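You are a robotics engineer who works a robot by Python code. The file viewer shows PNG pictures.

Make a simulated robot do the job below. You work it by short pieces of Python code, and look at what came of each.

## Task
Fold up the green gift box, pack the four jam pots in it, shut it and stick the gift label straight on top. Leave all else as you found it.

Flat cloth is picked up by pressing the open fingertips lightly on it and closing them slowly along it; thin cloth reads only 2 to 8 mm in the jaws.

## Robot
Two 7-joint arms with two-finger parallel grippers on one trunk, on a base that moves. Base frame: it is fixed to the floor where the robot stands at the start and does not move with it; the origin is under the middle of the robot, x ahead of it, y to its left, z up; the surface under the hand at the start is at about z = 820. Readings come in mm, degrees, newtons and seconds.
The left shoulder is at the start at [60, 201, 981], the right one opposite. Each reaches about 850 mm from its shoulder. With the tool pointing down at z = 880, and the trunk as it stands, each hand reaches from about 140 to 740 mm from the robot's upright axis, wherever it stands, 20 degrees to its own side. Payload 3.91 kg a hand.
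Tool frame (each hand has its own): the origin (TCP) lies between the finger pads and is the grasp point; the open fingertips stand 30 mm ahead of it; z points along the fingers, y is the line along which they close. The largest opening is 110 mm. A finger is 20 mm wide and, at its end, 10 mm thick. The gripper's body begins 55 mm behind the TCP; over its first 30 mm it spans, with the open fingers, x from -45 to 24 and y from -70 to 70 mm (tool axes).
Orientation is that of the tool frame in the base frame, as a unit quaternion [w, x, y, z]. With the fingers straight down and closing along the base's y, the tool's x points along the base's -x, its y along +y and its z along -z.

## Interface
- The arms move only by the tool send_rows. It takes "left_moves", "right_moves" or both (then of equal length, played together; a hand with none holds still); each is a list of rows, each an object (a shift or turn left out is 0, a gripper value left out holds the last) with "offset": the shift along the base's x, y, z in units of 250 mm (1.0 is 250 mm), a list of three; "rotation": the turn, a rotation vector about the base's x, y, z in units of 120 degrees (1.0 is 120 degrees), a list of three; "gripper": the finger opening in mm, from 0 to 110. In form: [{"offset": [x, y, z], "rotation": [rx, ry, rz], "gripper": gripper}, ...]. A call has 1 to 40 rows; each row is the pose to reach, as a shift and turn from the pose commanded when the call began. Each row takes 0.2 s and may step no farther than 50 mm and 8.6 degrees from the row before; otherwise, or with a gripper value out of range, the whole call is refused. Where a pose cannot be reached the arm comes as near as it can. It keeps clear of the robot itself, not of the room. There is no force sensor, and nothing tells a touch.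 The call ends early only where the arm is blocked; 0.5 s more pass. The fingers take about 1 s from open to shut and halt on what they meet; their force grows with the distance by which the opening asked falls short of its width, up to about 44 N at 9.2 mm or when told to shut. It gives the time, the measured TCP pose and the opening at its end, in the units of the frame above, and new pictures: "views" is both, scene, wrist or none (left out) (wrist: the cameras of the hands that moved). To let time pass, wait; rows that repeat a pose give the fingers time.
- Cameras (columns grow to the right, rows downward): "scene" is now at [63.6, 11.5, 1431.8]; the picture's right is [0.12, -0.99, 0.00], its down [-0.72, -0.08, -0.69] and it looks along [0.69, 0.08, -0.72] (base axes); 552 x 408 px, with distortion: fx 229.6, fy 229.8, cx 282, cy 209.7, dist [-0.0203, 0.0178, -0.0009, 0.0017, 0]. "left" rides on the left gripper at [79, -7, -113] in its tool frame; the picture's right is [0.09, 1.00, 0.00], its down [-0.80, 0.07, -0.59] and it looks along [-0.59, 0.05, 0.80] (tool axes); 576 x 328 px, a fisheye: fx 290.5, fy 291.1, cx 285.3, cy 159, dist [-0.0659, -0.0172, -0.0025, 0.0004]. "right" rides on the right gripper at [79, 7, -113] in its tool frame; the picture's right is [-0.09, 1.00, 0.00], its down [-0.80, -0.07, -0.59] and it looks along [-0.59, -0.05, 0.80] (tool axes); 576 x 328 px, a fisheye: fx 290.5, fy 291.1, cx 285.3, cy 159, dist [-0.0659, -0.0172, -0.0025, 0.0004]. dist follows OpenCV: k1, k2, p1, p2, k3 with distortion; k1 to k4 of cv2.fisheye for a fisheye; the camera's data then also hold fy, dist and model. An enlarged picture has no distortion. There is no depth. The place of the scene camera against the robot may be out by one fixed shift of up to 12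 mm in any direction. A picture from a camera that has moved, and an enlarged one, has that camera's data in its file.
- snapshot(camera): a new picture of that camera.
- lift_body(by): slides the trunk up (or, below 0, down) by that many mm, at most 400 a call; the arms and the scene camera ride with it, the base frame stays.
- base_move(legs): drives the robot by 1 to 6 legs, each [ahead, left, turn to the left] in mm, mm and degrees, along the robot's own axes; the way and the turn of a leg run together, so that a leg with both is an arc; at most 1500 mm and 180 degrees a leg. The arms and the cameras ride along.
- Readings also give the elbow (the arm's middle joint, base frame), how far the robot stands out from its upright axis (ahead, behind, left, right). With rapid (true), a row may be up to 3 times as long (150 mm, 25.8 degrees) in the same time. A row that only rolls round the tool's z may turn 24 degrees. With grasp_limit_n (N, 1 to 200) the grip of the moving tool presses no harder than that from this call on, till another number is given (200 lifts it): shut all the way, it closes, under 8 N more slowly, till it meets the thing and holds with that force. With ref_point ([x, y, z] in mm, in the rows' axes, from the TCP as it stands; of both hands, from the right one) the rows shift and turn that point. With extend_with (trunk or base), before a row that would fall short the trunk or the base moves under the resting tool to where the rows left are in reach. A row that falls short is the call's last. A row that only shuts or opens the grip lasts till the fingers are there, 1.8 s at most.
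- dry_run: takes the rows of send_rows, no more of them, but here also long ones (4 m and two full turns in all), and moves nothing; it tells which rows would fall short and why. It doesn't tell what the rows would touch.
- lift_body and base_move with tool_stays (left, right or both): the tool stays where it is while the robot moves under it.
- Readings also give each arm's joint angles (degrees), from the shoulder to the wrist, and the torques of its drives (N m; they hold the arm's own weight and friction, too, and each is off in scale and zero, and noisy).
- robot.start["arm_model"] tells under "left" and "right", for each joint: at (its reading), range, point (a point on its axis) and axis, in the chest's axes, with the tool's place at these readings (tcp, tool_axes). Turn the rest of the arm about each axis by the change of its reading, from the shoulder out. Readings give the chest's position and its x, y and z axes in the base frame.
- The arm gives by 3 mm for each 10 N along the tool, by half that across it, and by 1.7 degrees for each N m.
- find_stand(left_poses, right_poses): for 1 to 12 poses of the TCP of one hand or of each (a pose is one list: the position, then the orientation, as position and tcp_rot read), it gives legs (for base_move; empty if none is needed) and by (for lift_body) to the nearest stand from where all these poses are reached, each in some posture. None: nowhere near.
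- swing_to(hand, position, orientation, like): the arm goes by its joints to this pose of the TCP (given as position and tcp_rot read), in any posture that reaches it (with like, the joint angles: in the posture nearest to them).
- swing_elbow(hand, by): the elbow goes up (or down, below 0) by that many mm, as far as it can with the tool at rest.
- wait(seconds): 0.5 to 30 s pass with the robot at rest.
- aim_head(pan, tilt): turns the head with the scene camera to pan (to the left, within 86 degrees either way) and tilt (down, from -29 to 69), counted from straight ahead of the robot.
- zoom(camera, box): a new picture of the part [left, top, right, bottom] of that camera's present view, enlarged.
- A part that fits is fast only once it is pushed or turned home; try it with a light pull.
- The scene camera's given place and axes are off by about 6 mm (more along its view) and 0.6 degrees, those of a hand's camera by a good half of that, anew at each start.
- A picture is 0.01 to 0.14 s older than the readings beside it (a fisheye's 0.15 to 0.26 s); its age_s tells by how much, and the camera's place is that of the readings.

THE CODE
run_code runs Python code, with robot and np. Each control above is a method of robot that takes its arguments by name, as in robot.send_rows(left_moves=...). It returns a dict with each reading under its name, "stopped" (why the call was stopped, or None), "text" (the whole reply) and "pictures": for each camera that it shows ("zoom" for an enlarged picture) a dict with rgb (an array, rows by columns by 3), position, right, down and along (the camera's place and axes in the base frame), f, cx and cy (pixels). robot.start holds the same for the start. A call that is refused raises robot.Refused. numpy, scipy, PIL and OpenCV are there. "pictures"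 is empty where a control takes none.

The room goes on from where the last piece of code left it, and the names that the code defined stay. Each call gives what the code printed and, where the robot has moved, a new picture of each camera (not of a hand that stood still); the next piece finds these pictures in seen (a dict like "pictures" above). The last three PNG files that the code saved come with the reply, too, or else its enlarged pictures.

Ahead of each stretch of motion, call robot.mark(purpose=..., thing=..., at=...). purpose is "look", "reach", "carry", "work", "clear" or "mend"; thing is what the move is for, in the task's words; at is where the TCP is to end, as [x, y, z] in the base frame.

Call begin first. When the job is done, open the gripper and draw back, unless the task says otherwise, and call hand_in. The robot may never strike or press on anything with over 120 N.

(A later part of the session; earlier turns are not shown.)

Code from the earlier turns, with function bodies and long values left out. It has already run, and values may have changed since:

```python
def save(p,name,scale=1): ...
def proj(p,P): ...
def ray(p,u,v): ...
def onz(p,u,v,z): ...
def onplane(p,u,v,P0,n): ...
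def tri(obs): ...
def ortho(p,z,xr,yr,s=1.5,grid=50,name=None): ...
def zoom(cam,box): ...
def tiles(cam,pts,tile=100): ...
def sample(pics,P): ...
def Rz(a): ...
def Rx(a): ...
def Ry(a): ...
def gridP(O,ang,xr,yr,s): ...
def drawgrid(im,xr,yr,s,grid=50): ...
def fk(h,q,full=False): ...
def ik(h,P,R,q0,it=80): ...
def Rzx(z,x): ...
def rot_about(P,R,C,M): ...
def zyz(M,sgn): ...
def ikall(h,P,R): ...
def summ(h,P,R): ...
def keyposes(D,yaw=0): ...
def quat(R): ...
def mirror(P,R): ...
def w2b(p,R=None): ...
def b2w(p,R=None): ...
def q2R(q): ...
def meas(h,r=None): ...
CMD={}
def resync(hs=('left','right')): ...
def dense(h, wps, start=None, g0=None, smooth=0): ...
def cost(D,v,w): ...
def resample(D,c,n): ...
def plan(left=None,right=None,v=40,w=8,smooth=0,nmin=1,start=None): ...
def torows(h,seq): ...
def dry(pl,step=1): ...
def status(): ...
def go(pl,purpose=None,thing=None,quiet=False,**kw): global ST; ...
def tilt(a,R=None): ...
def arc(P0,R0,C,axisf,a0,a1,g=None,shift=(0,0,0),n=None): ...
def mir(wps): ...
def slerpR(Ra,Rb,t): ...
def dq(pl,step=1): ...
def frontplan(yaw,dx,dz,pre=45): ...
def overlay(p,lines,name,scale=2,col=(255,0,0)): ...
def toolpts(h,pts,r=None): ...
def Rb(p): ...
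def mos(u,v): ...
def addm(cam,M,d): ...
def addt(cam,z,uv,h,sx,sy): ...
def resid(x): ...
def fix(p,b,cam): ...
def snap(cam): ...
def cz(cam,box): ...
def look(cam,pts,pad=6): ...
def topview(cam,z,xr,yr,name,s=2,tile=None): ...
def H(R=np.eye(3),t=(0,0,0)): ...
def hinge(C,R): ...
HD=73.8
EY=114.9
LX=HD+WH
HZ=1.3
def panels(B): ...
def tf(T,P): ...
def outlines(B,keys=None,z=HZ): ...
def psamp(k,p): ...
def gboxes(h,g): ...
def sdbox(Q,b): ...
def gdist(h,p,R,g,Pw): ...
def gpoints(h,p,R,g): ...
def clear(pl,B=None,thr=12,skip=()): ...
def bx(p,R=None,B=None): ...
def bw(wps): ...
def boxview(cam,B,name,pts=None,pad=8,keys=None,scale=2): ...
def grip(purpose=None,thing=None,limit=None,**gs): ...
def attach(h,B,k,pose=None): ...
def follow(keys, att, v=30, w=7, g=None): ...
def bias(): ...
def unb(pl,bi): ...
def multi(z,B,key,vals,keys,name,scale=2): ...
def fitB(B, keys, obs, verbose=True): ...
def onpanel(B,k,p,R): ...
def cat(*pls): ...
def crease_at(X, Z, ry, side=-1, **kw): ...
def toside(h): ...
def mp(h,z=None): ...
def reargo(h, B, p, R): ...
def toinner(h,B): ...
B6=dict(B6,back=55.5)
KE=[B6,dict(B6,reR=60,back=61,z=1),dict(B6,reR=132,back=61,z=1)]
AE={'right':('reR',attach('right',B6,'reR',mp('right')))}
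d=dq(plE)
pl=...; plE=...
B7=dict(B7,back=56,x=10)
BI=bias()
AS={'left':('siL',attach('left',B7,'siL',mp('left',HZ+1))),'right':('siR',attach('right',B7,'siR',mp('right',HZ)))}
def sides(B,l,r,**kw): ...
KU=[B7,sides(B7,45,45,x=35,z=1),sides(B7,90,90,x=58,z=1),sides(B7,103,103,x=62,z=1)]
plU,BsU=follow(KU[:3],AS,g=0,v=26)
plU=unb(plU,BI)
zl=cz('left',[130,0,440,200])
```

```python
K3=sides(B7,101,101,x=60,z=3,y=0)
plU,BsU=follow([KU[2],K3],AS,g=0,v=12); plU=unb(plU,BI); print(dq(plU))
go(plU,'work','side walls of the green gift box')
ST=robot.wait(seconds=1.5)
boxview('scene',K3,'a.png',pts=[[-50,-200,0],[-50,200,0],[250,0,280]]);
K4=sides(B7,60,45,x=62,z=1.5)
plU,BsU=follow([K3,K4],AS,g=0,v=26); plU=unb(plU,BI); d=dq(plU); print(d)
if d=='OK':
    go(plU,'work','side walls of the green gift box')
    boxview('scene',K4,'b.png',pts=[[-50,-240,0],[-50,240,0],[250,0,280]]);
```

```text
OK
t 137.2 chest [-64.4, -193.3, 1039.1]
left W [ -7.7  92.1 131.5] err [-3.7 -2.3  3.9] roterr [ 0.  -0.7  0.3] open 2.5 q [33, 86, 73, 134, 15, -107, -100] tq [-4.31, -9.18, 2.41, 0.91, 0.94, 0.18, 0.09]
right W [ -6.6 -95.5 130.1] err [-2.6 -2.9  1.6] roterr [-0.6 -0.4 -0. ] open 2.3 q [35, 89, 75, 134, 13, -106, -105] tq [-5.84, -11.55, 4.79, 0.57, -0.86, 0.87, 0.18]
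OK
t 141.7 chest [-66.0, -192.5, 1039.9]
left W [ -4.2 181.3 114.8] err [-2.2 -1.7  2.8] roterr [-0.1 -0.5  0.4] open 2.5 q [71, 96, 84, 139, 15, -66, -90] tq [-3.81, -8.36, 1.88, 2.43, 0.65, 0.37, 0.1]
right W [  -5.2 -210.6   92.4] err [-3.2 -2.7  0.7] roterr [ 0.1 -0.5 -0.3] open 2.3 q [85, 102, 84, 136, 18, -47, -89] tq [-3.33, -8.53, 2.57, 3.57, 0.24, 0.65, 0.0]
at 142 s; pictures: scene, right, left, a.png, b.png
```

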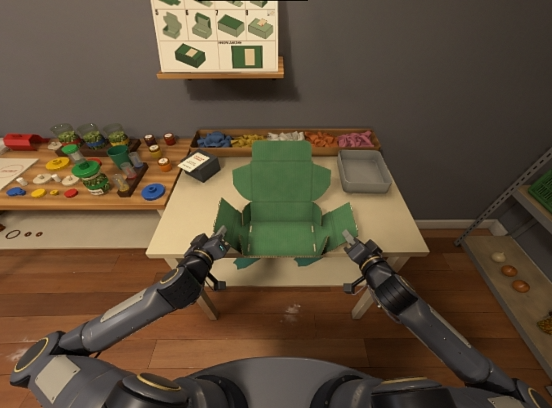

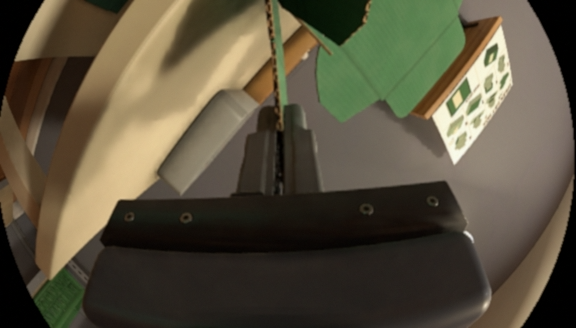

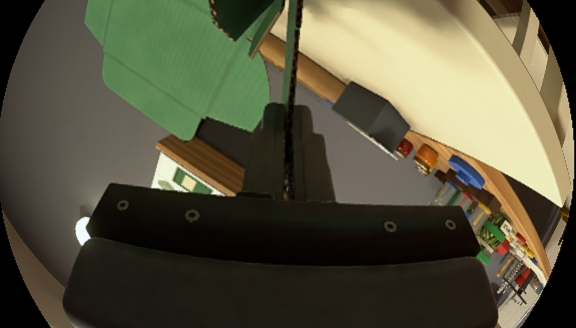

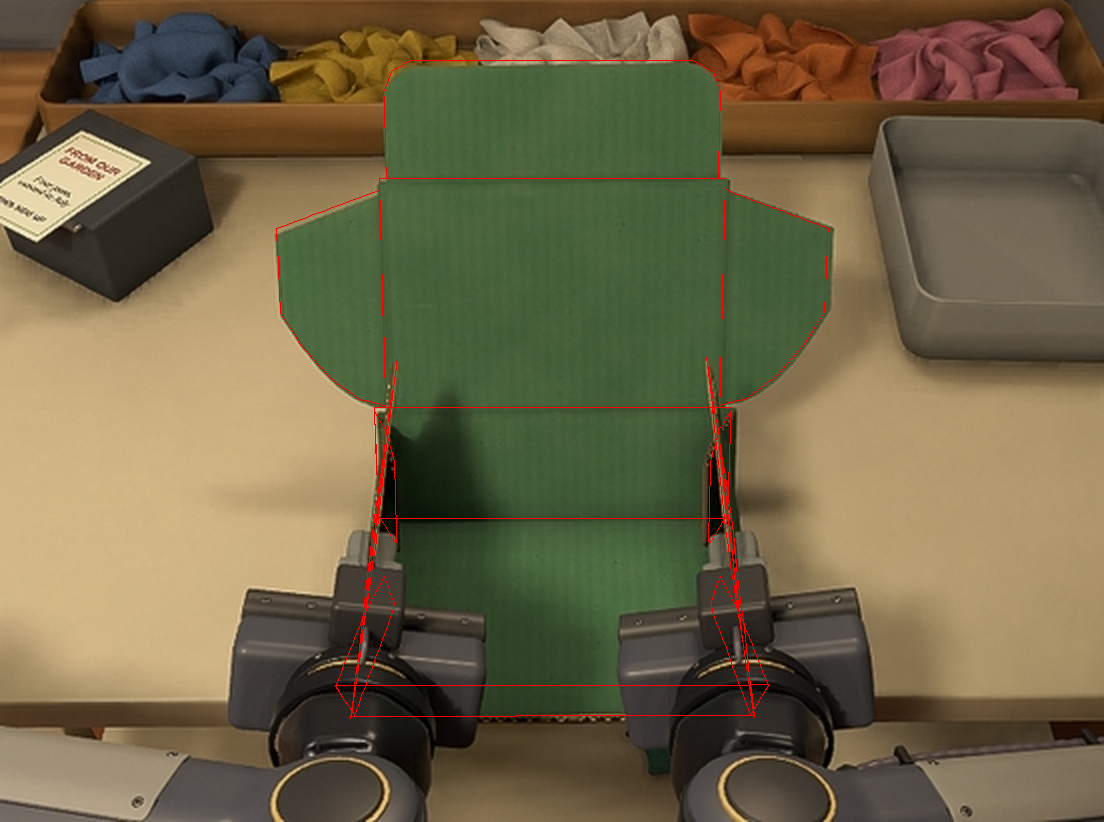

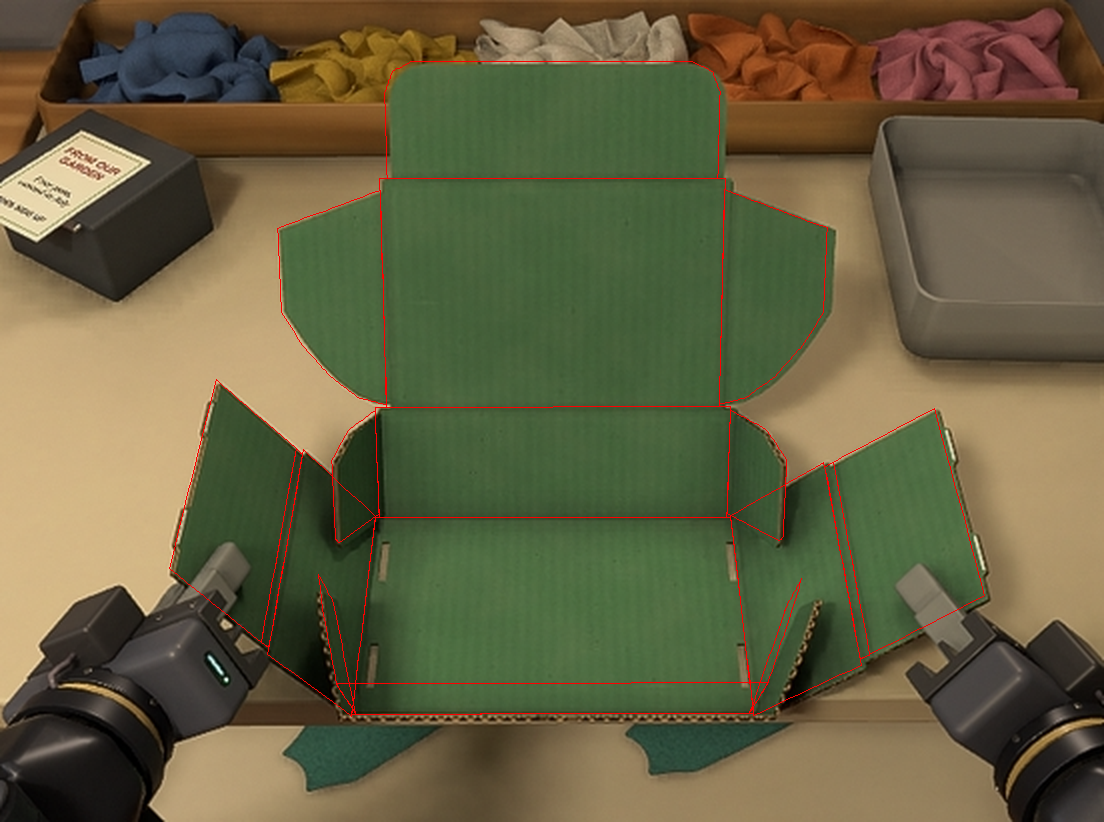

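```python
grip('reach','right ears of the green gift box',right=36)
B8=dict(x=62,y=-1.5,rz=-0.3,front=57,back=56,lid=-2,feL=75,reL=70,feR=66,reR=68,soL=60,soR=43)
RA4=Rzx([0,0,-1],[0,1,0])
p,R=CMD['right']
pl=plan(right=[(p-46*R[:,2],R,36),([-20,-190,165],slerpR(R,RA4,.45),60),([50,-145,165],slerpR(R,RA4,.9),100),([62,-139,135],RA4,106)],smooth=8,w=8.2); clear(pl,B8); d=dq(pl); print(d)
if d=='OK':
    go(pl,'reach','right ears of the green gift box')
    boxview('scene',B8,'a.png',pts=[[-50,-240,0],[-50,240,0],[250,0,280]]);
    zr=cz('right',[130,0,440,200]); multi(zr,B8,['back'],[56],None,'b.png',2)
    zl=cz('left',[100,0,410,200]); multi(zl,B8,['back'],[56],None,'c.png',2)
```

```text
t 143.2 chest [-65.7, -192.2, 1039.9]
left W [ -3.7 179.  111.9] err [-1.7 -4.  -0.1] roterr [-0.  -0.3  0.4] open 2.5 q [71, 96, 84, 139, 14, -67, -90] tq [-3.58, -9.99, 3.6, 2.8, -0.86, 0.37, 0.0]
right W [  -3.3 -208.1   89.4] err [-1.3 -0.2 -2.3] roterr [ 0.   0.  -0.3] open 36.3 q [84, 102, 83, 136, 18, -48, -89] tq [-2.87, -9.15, 4.36, 2.71, -0.6, 0.7, 0.01]
clear(13 rows): right-f--siR 2.2@2
OK
t 146.8 chest [-64.6, -190.5, 1041.5]
left W [ -3.8 179.2 111.6] err [-1.8 -3.8 -0.4] roterr [-0.2 -0.   0.4] open 2.5 q [71, 96, 84, 139, 15, -67, -90] tq [-3.5, -10.01, 3.85, 2.43, -1.23, 0.41, -0.03]
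right W [  62.6 -139.2  134.8] err [ 0.6 -0.2 -0.2] roterr [-0.3 -0.3  0.2] open 105.9 q [26, 68, 78, 80, 101, -99, -41] tq [-5.51, -16.78, 6.28, -1.65, 0.07, -0.11, -0.11]
at 147 s; pictures: scene, right, a.png, b.png, c.png
```

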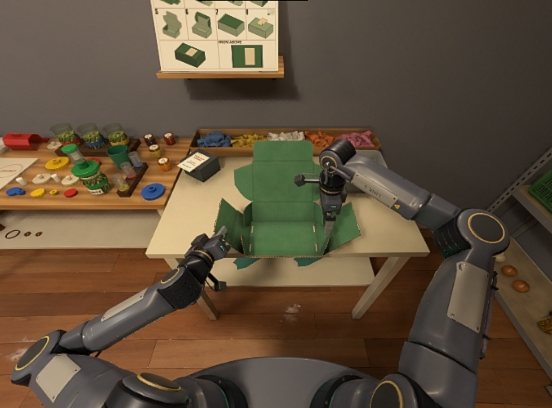

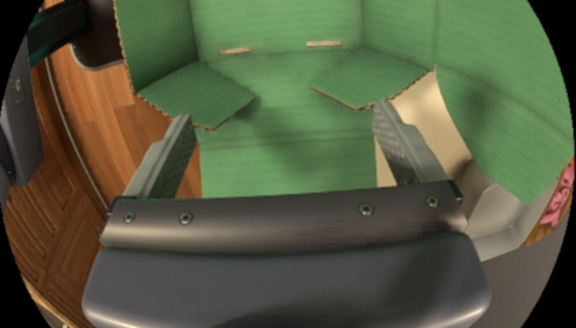

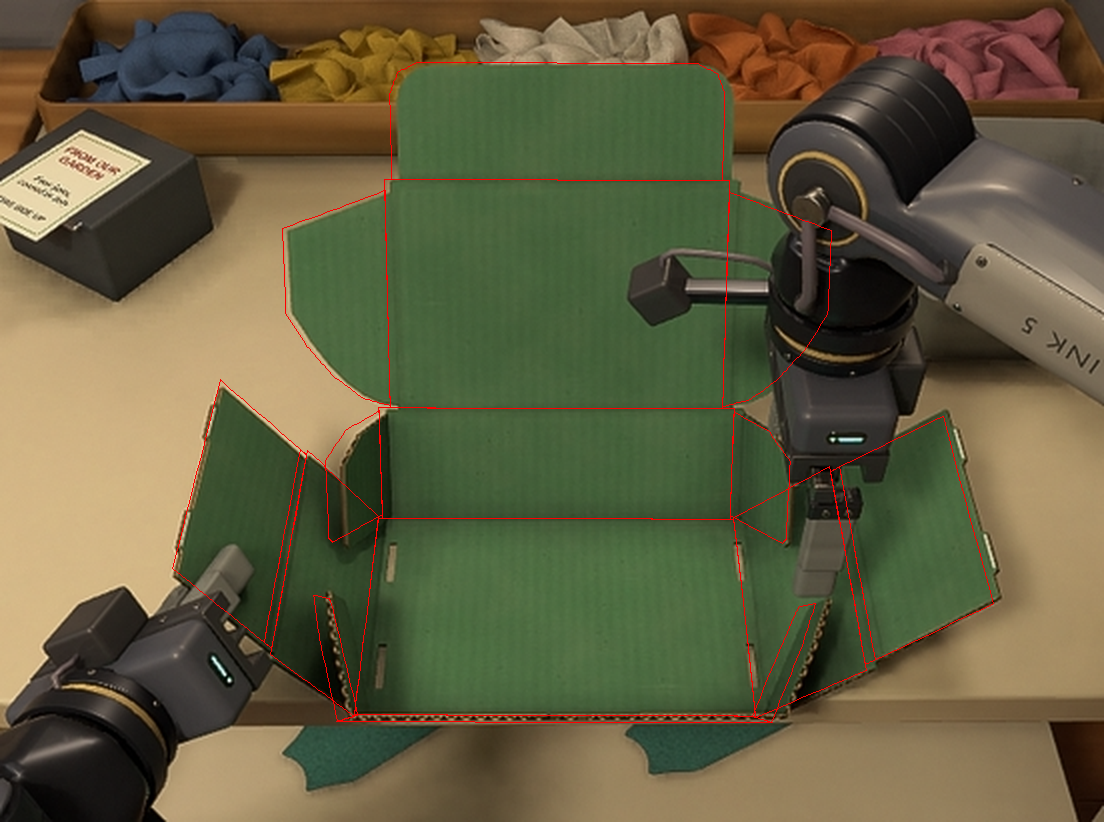

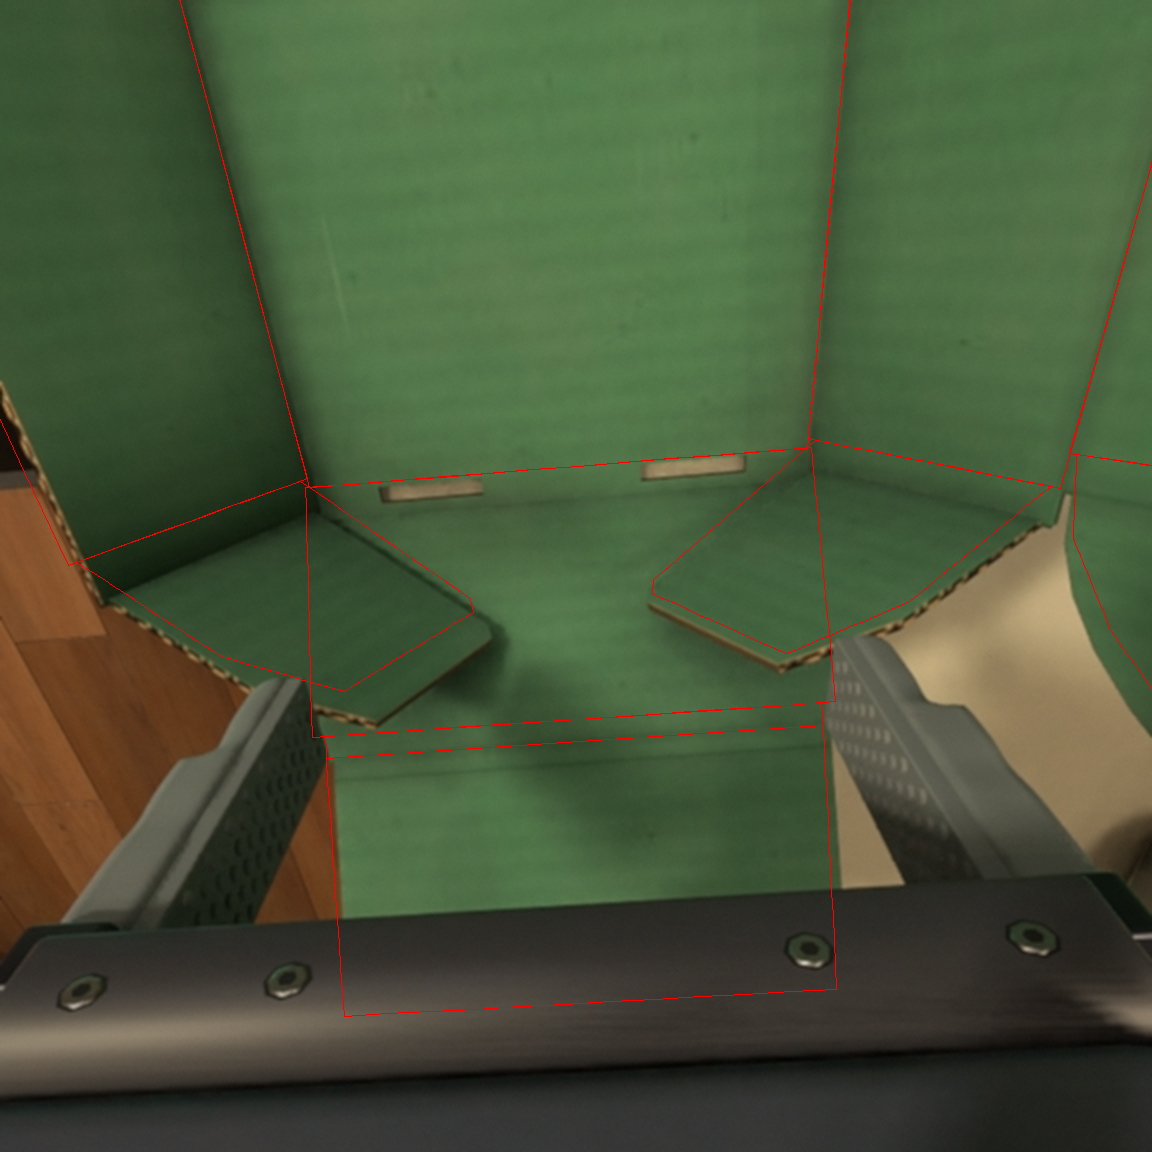

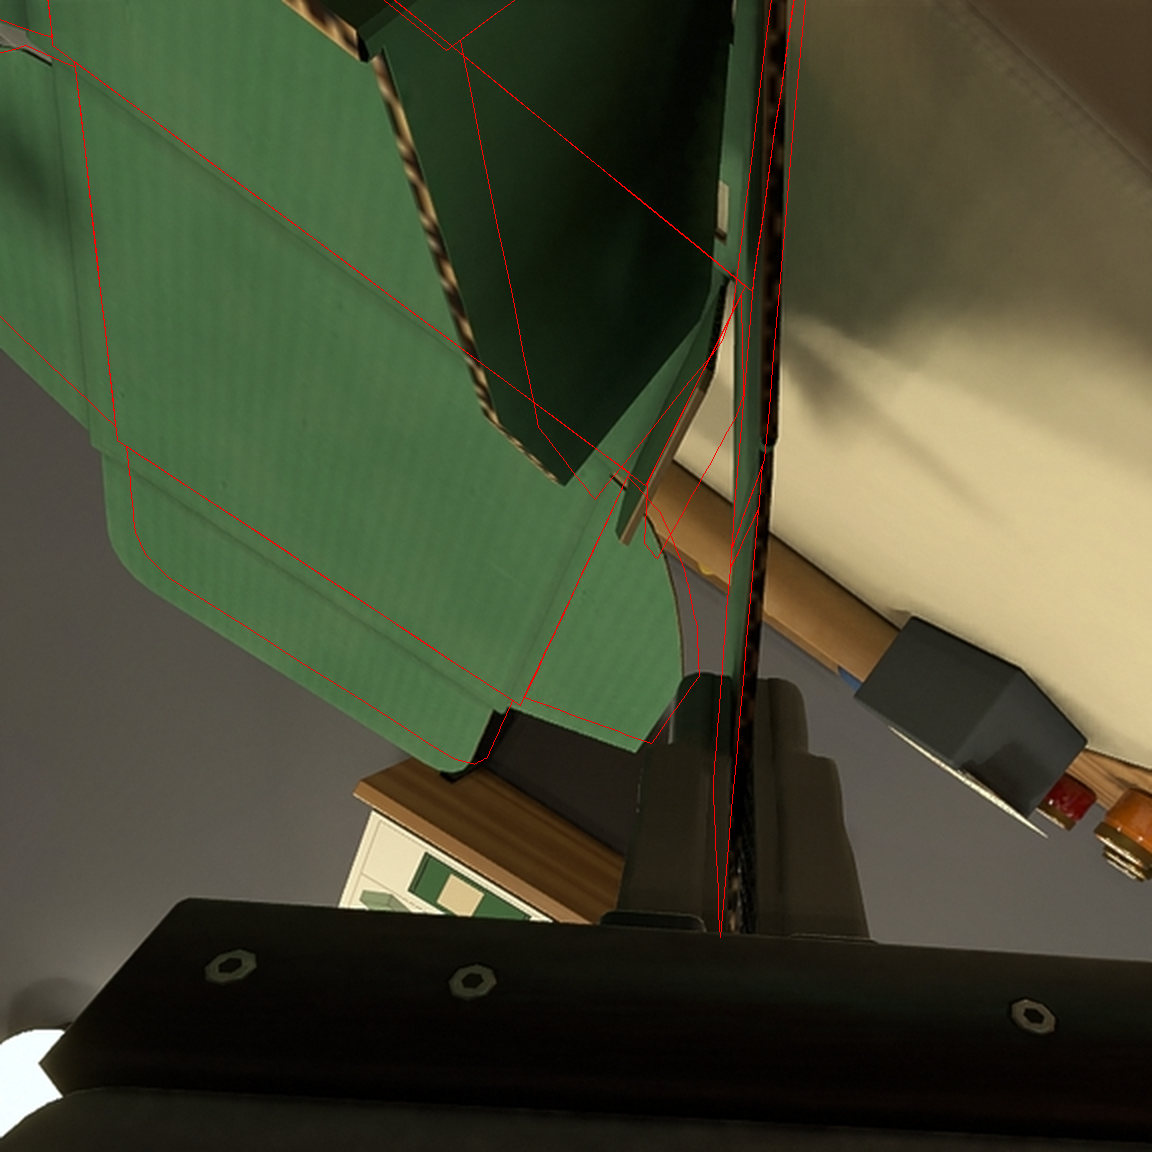

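```python
zs=look('scene',[[-50,-240,0],[-50,240,0],[250,0,280]],8)
def O(z,u,v,k,xy,zo=HZ,s=2): return (z,(u+.5)/s-.5,(v+.5)/s-.5,k,xy,zo)
ob=[O(zr,377,724,'feR',(-130,-184.3)),O(zr,492,638,'feR',(-81,-184.3)),O(zr,100,601,'front',(-LX,-EY)),
O(zr,782,669,'reR',(130,-184.3)),O(zr,648,603,'reR',(81,-184.3)),O(zr,1055,527,'back',(LX,-EY)),
O(zr,433,490,'base',(-38.7,-111.2),2.5),O(zr,693,468,'base',(38.7,-111.2),2.5),O(zs,382,666,'base',(-38.7,111.2),2.5),O(zs,391,562,'base',(38.7,111.2),2.5),
O(zl,363,50,'front',(-LX,EY)),O(zl,565,484,'feL',(-130,184.3)),O(zl,624,543,'reL',(130,184.3)),O(zs,329,594,'feL',(-130,184.3)),O(zs,344,470,'reL',(130,184.3))]
B8=fitB(B8,['x','y','rz','front','back','feR','reR','feL','reL'],ob)
for k,sx in (('feR',-1),('reR',1)):
    T=panels(B8)[k][0]; print(k,tf(T,[[sx*130,-184.3,HZ],[sx*143,-159,HZ],[sx*81,-184.3,HZ]]))
```

```text
{'x': 62.0, 'y': -9.0, 'rz': 0.4, 'front': 60.2, 'back': 57.7, 'feR': 64.2, 'reR': 71.3, 'feL': 74.5, 'reL': 73.6} res [0.5 0.4 0.5 1.1 0.6 2.2 1.3 1.8 1.4 1.7 1.8 2.5 2.2 0.8 1.7]
feR [[  15.55 -154.4    81.1 ]
 [ -10.75 -143.58   81.08]
 [  39.87 -154.23   38.57]]
reR [[ 111.18 -145.82   83.92]
 [ 138.33 -137.52   82.11]
 [  85.01 -146.     42.49]]
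at 147 s; pictures: 416_zoom.png
```

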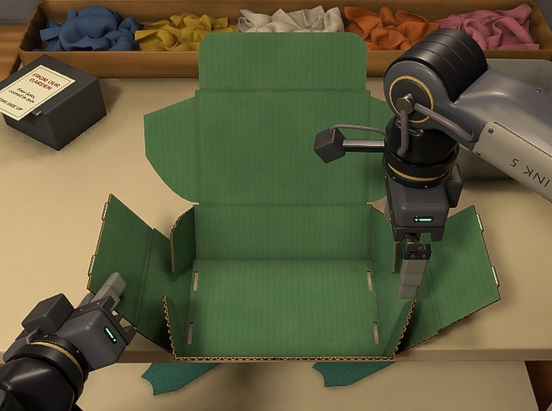

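```python
def a4pose(B,r=55,pre=1.5):
    h=HD+69.2-(r-44)*13/25.3
    Pf=tf(panels(B)['feR'][0],[-h,-EY-r,HZ]); Pr=tf(panels(B)['reR'][0],[h,-EY-r,HZ])
    c=(Pf+Pr)/2; return (np.array([c[0],c[1],c[2]+30-pre]),Rz(B['rz'])@RA4,min(110,Pr[0]-Pf[0]-16))
def lerpB(a,b,t): return {k:a.get(k,0)+(b.get(k,0)-a.get(k,0))*t for k in set(a)|set(b)}
Bm=dict(B8,front=73,back=73,feR=76,reR=76); Be=dict(B8,front=88,back=88,feR=88,reR=88)
for b in (B8,Bm,Be): print(a4pose(b)[0],a4pose(b)[2])
p0=a4pose(B8,pre=1.0)
pl=plan(right=[(p0[0]+[0,0,6],p0[1],110)],v=15); pl=plan(right=[(p0[0],p0[1],110)],v=3,start=pl)
pl=cat(pl,{'right':[pl['right'][-1]]+[a4pose(lerpB(B8,Bm,t)) for t in np.linspace(0,1,8)[1:]]})
print([round(s[2],1) for s in pl['right']])
go(pl,'work','right ears of the green gift box')
zr=cz('right',[130,0,440,200]); multi(zr,Bm,['back'],[73],None,'b.png',2)
boxview('scene',Bm,'a.png',pts=[[-50,-240,0],[-50,240,0],[250,0,280]]);
```

```text
[  63.6  -144.67  110.45] 109.99572090557388
[  62.88 -137.19  106.17] 66.6884067683018
[  62.8  -125.81   95.23] 26.16856230592944
[108.0, 110.0, 110.0, 110.0, 110.0, np.float64(103.6), np.float64(97.2), np.float64(91.0), np.float64(84.7), np.float64(78.6), np.float64(72.6), np.float64(66.7)]
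t 149.8 chest [-65.1, -190.6, 1041.5]
left W [ -3.7 179.1 111.6] err [-1.7 -3.9 -0.4] roterr [-0.1 -0.2  0.3] open 2.5 q [71, 96, 84, 139, 15, -67, -90] tq [-3.56, -10.07, 4.15, 2.68, -1.04, 0.3, 0.04]
right W [  60.6 -139.9  110. ] err [-2.3 -2.7  3.8] roterr [-0.3 -0.2  0. ] open 75.6 q [27, 69, 76, 81, 99, -96, -40] tq [-5.18, -12.95, 3.87, -1.03, 0.09, 0.42, -0.09]
at 150 s; pictures: scene, right, b.png, a.png
```

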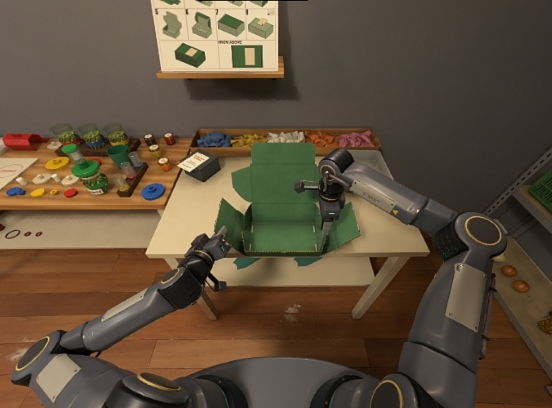

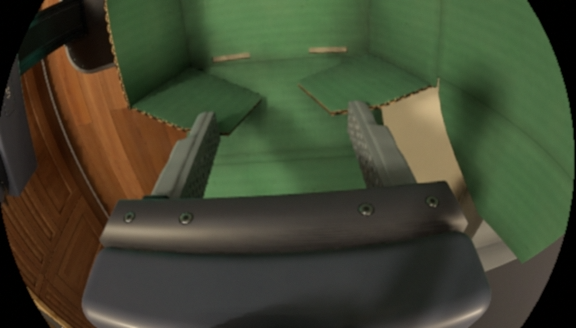

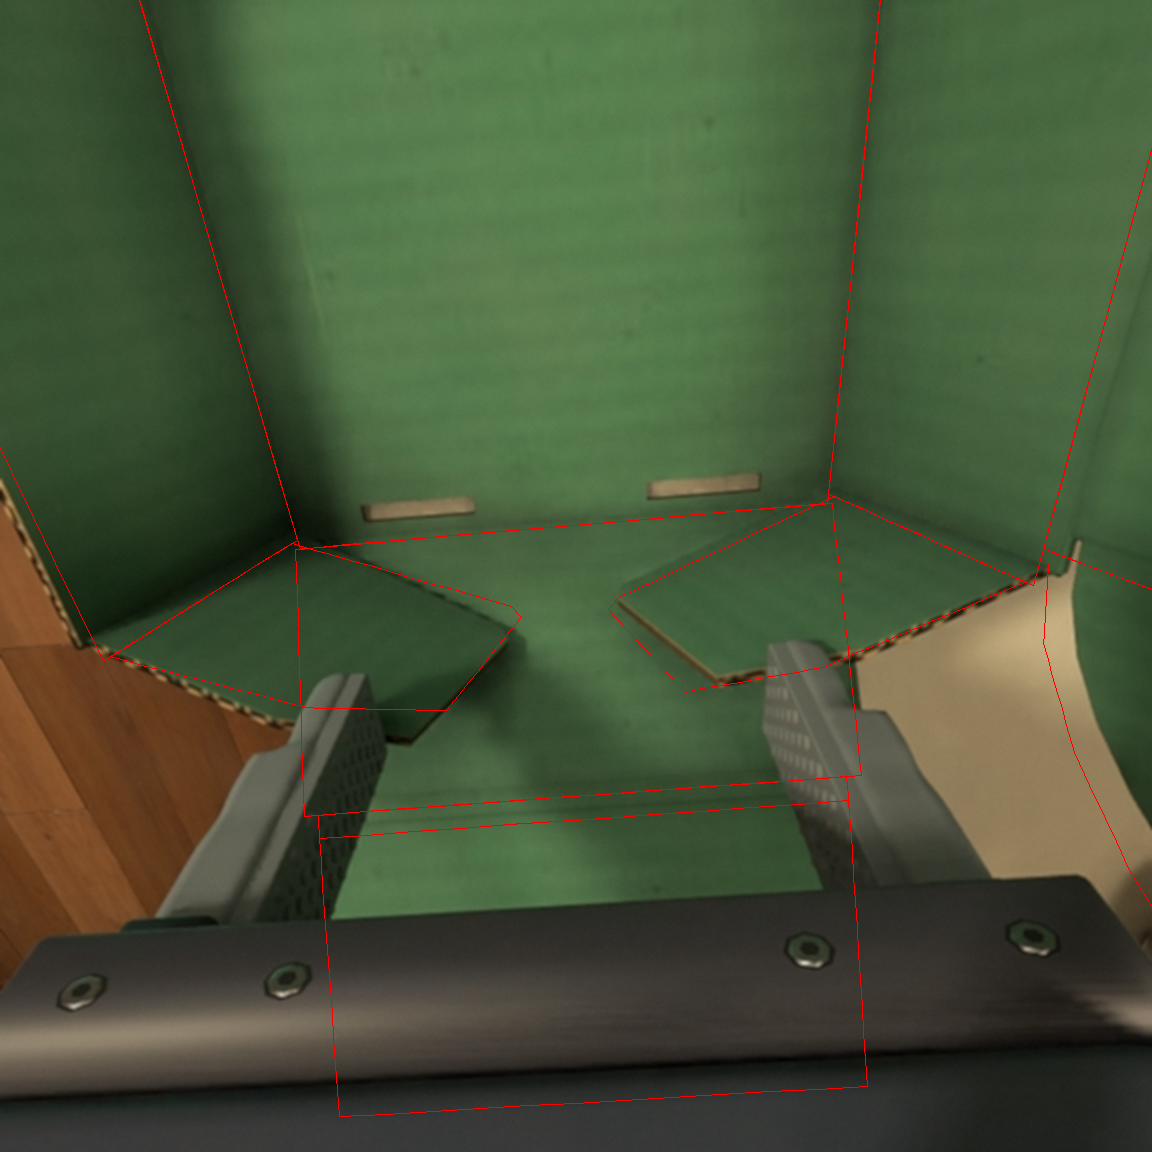

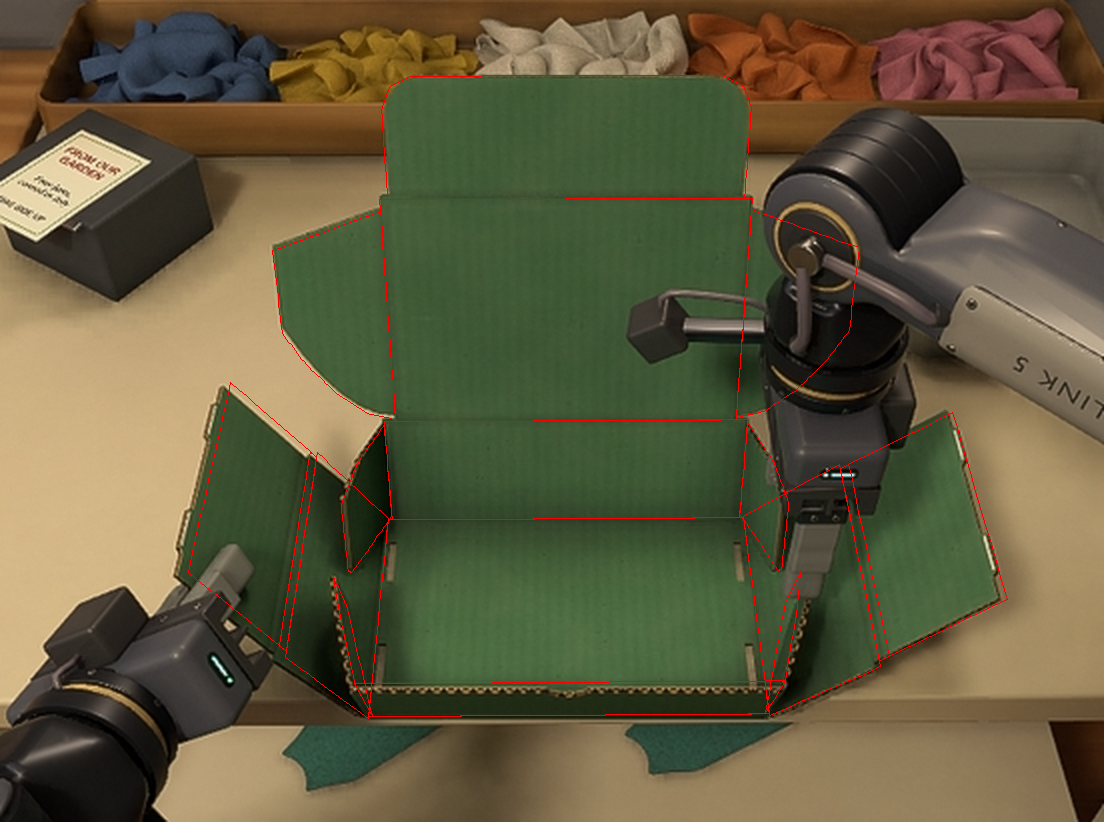

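```python
r=robot.snapshot(camera='right'); print(r['text'])
zs=look('scene',[[-50,-240,0],[-50,240,0],[250,0,280]],8)
ob=[O(zr,411,742,'feR',(-130,-184.3)),O(zr,510,645,'feR',(-81,-184.3)),O(zr,80,645,'front',(-LX,-EY)),
O(zr,719,682,'reR',(130,-184.3)),O(zr,618,601,'reR',(81,-184.3)),O(zr,1066,573,'back',(LX,-EY)),
O(zr,418,509,'base',(-38.7,-111.2),2.5),O(zr,704,486,'base',(38.7,-111.2),2.5),O(zs,382,666,'base',(-38.7,111.2),2.5),O(zs,391,562,'base',(38.7,111.2),2.5)]
B9=fitB(Bm,['x','y','rz','front','back','feR','reR'],ob)
for k,sx in (('feR',-1),('reR',1)):
    T=panels(B9)[k][0]; print(k,tf(T,[[sx*130,-184.3,HZ],[sx*143,-159,HZ],[sx*81,-184.3,HZ]]))
zl=cz('left',[100,0,410,200]); multi(zl,dict(B9,soL=66,ssL=-3,siL=-3),['lid'],[-2],None,'c.png',2)
```

```text
taken
{'x': 62.1, 'y': -7.2, 'rz': 0.6, 'front': 68.0, 'back': 68.1, 'feR': 69.9, 'reR': 78.0} res [0.3 0.5 1.6 0.3 0.3 0.9 0.5 0.4 1.1 0.4]
feR [[  28.99 -146.35   77.83]
 [   2.01 -137.91   80.97]
 [  47.36 -146.16   32.4 ]]
reR [[  95.11 -136.18   78.76]
 [ 122.87 -130.66   81.6 ]
 [  76.84 -136.37   33.29]]
at 150 s; pictures: c.png
```

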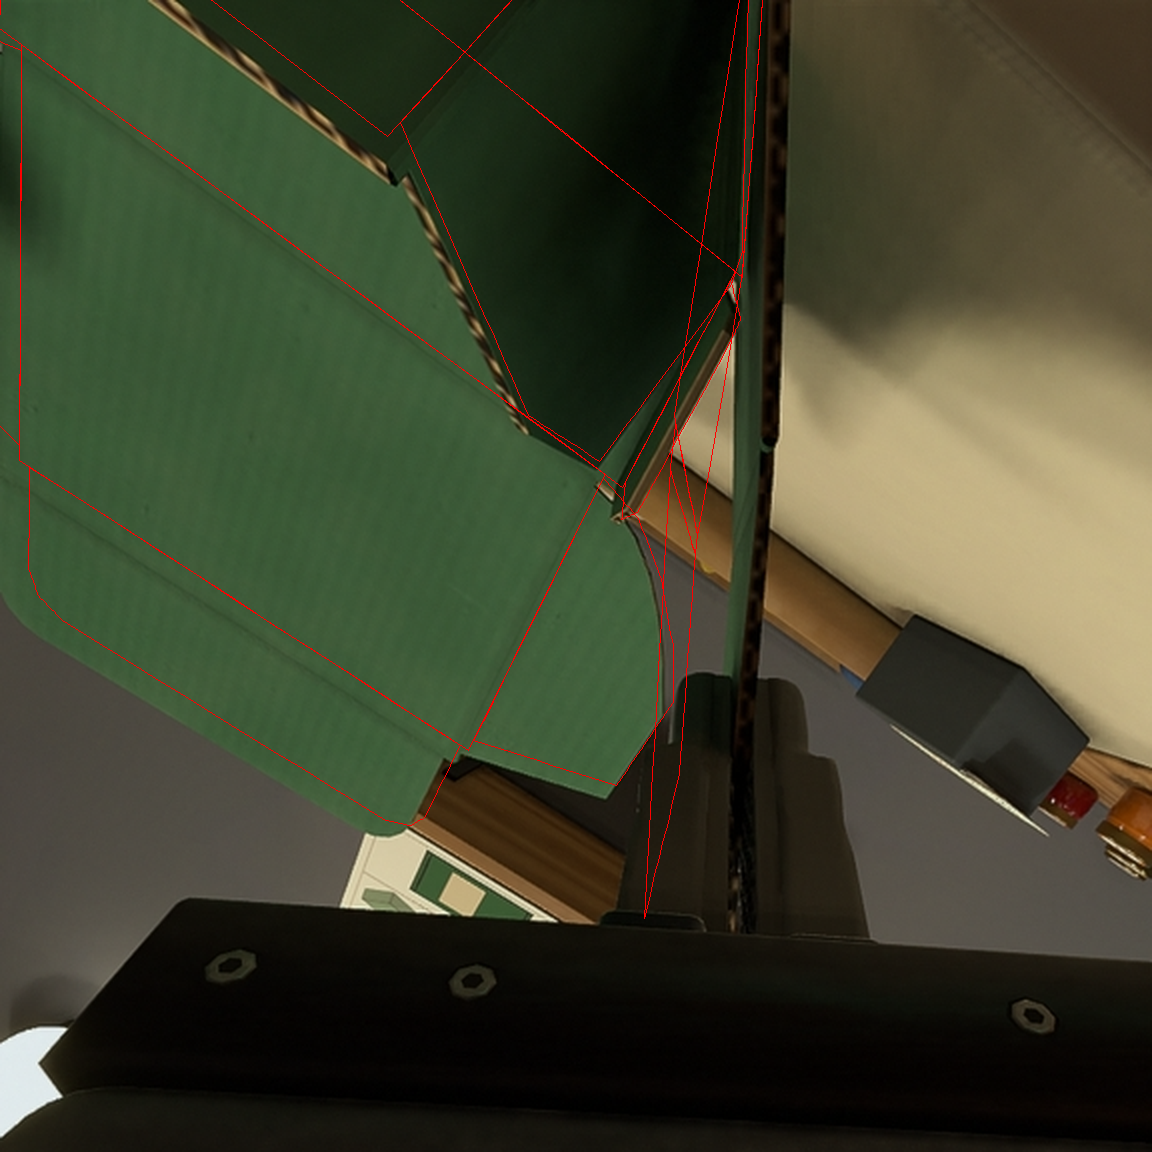

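```python
ST=robot.wait(seconds=0.6); status()
```

```text
left W [ -3.5 179.3 111.7] err [-1.5 -3.7 -0.3] roterr [-0.1 -0.2  0.3] open 2.5 q [71, 96, 84, 139, 15, -67, -90] tq [-3.46, -10.01, 3.83, 2.66, -1.19, 0.29, 0.03]
right W [  62.1 -138.7  108.8] err [-0.8 -1.5  2.6] roterr [-0.3 -0.3  0. ] open 67.2 q [27, 69, 76, 82, 99, -96, -40] tq [-5.36, -13.86, 4.93, -1.1, 0.23, -0.1, -0.08]
at 150 s; pictures: scene, right
```

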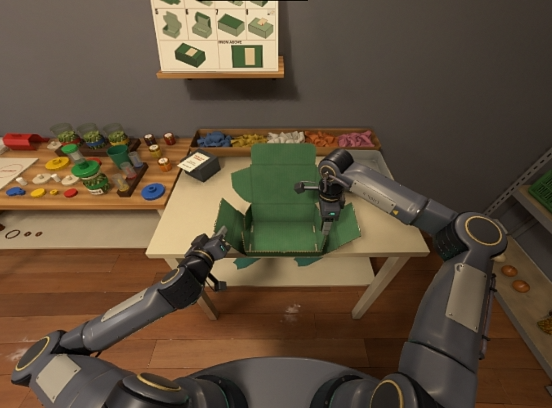

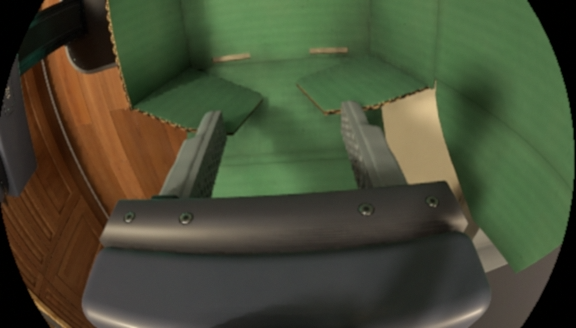

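```python
zr=cz('right',[130,0,440,200]); multi(zr,B9,['back'],[68],['feR','reR','front','back','base'],'b.png',2)
```

```text
at 150 s; pictures: b.png
```

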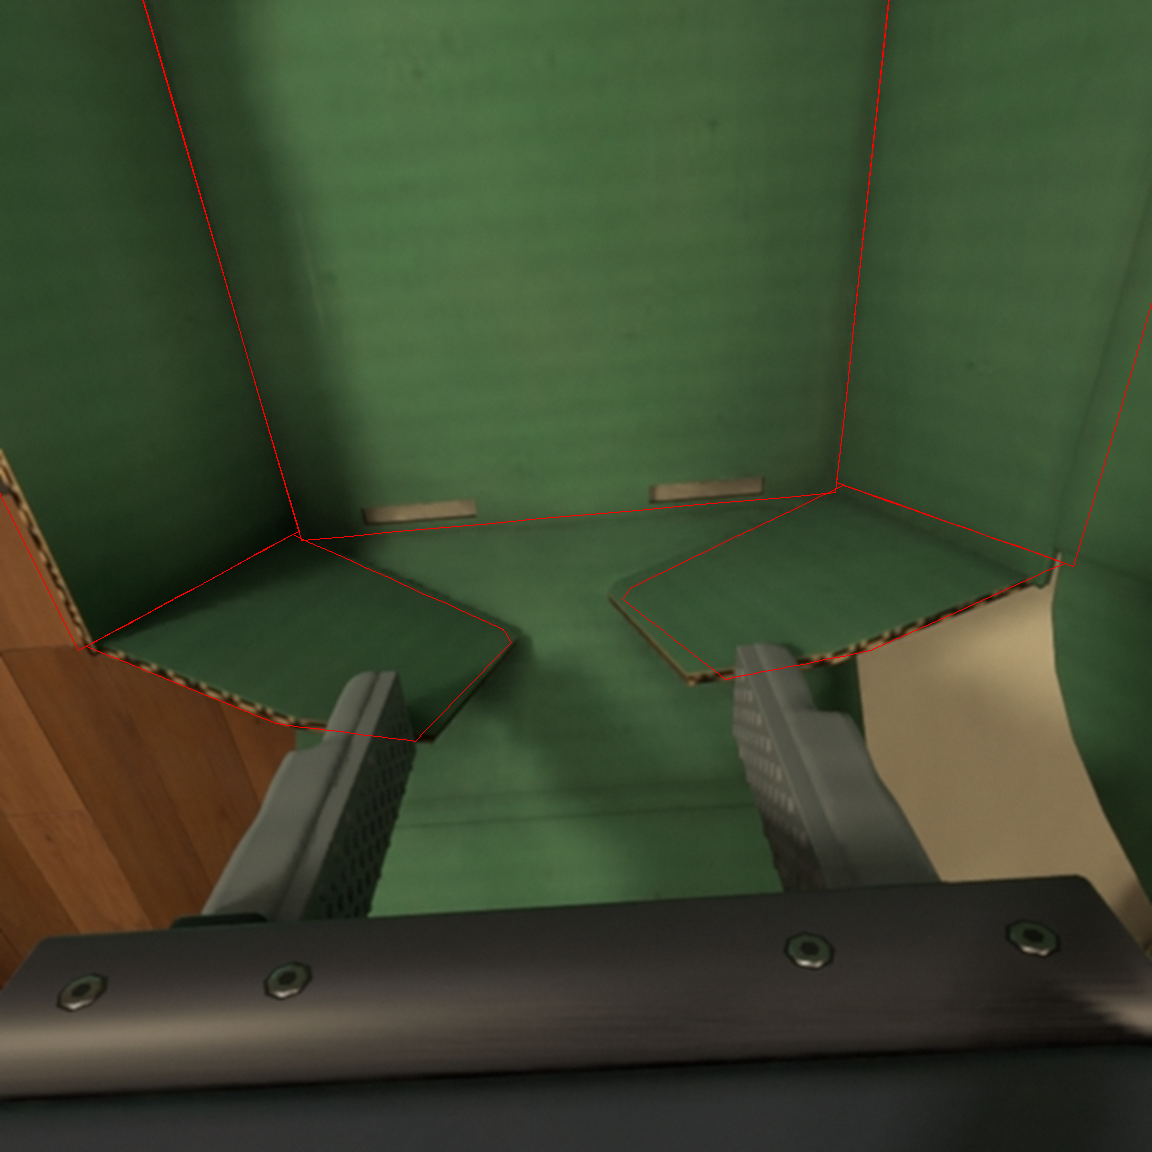

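```python
Bm2=dict(B9,front=72.5,back=73,feR=72,reR=79); Be=dict(B9,front=88,back=88,feR=86,reR=93)
seq=[a4pose(lerpB(Bm2,Be,t),pre=1.2) for t in np.linspace(0,1,9)[1:]]
gs=np.linspace(66.7,24.5,9)[1:]
seq=[(CMD['right'][0],CMD['right'][1],gs[0])]+[(s[0],s[1],gs[min(i+1,7)]) for i,s in enumerate(seq)]+[(seq[-1][0],seq[-1][1],gs[-1])]
go({'right':seq},'work','right ears of the green gift box')
zr=cz('right',[130,0,440,200]); multi(zr,Be,['back'],[88],['feR','reR','front','back','base'],'b.png',2)
zs=boxview('scene',Be,'a.png',pts=[[-50,-240,0],[-50,240,0],[150,0,290]]);
zl=cz('left',[100,0,410,200]); multi(zl,dict(Be,feL=86,reL=86),['lid'],[-2],['feL','reL','front','back','base','lid','dfL'],'c.png',2)
```

```text
t 153.2 chest [-65.6, -192.0, 1040.1]
left W [ -3.8 179.1 111.6] err [-1.8 -3.9 -0.4] roterr [-0.1 -0.2  0.3] open 2.5 q [71, 96, 84, 139, 15, -66, -90] tq [-3.34, -9.76, 3.87, 2.62, -1.3, 0.35, 0.03]
right W [  61.1 -123.4   98.9] err [-2.1 -0.8  3.4] roterr [-0.6 -0.   0. ] open 23.9 q [25, 71, 75, 81, 99, -95, -39] tq [-5.64, -13.07, 4.22, -0.61, 0.09, 0.51, 0.0]
at 153 s; pictures: scene, right, b.png, a.png, c.png
```

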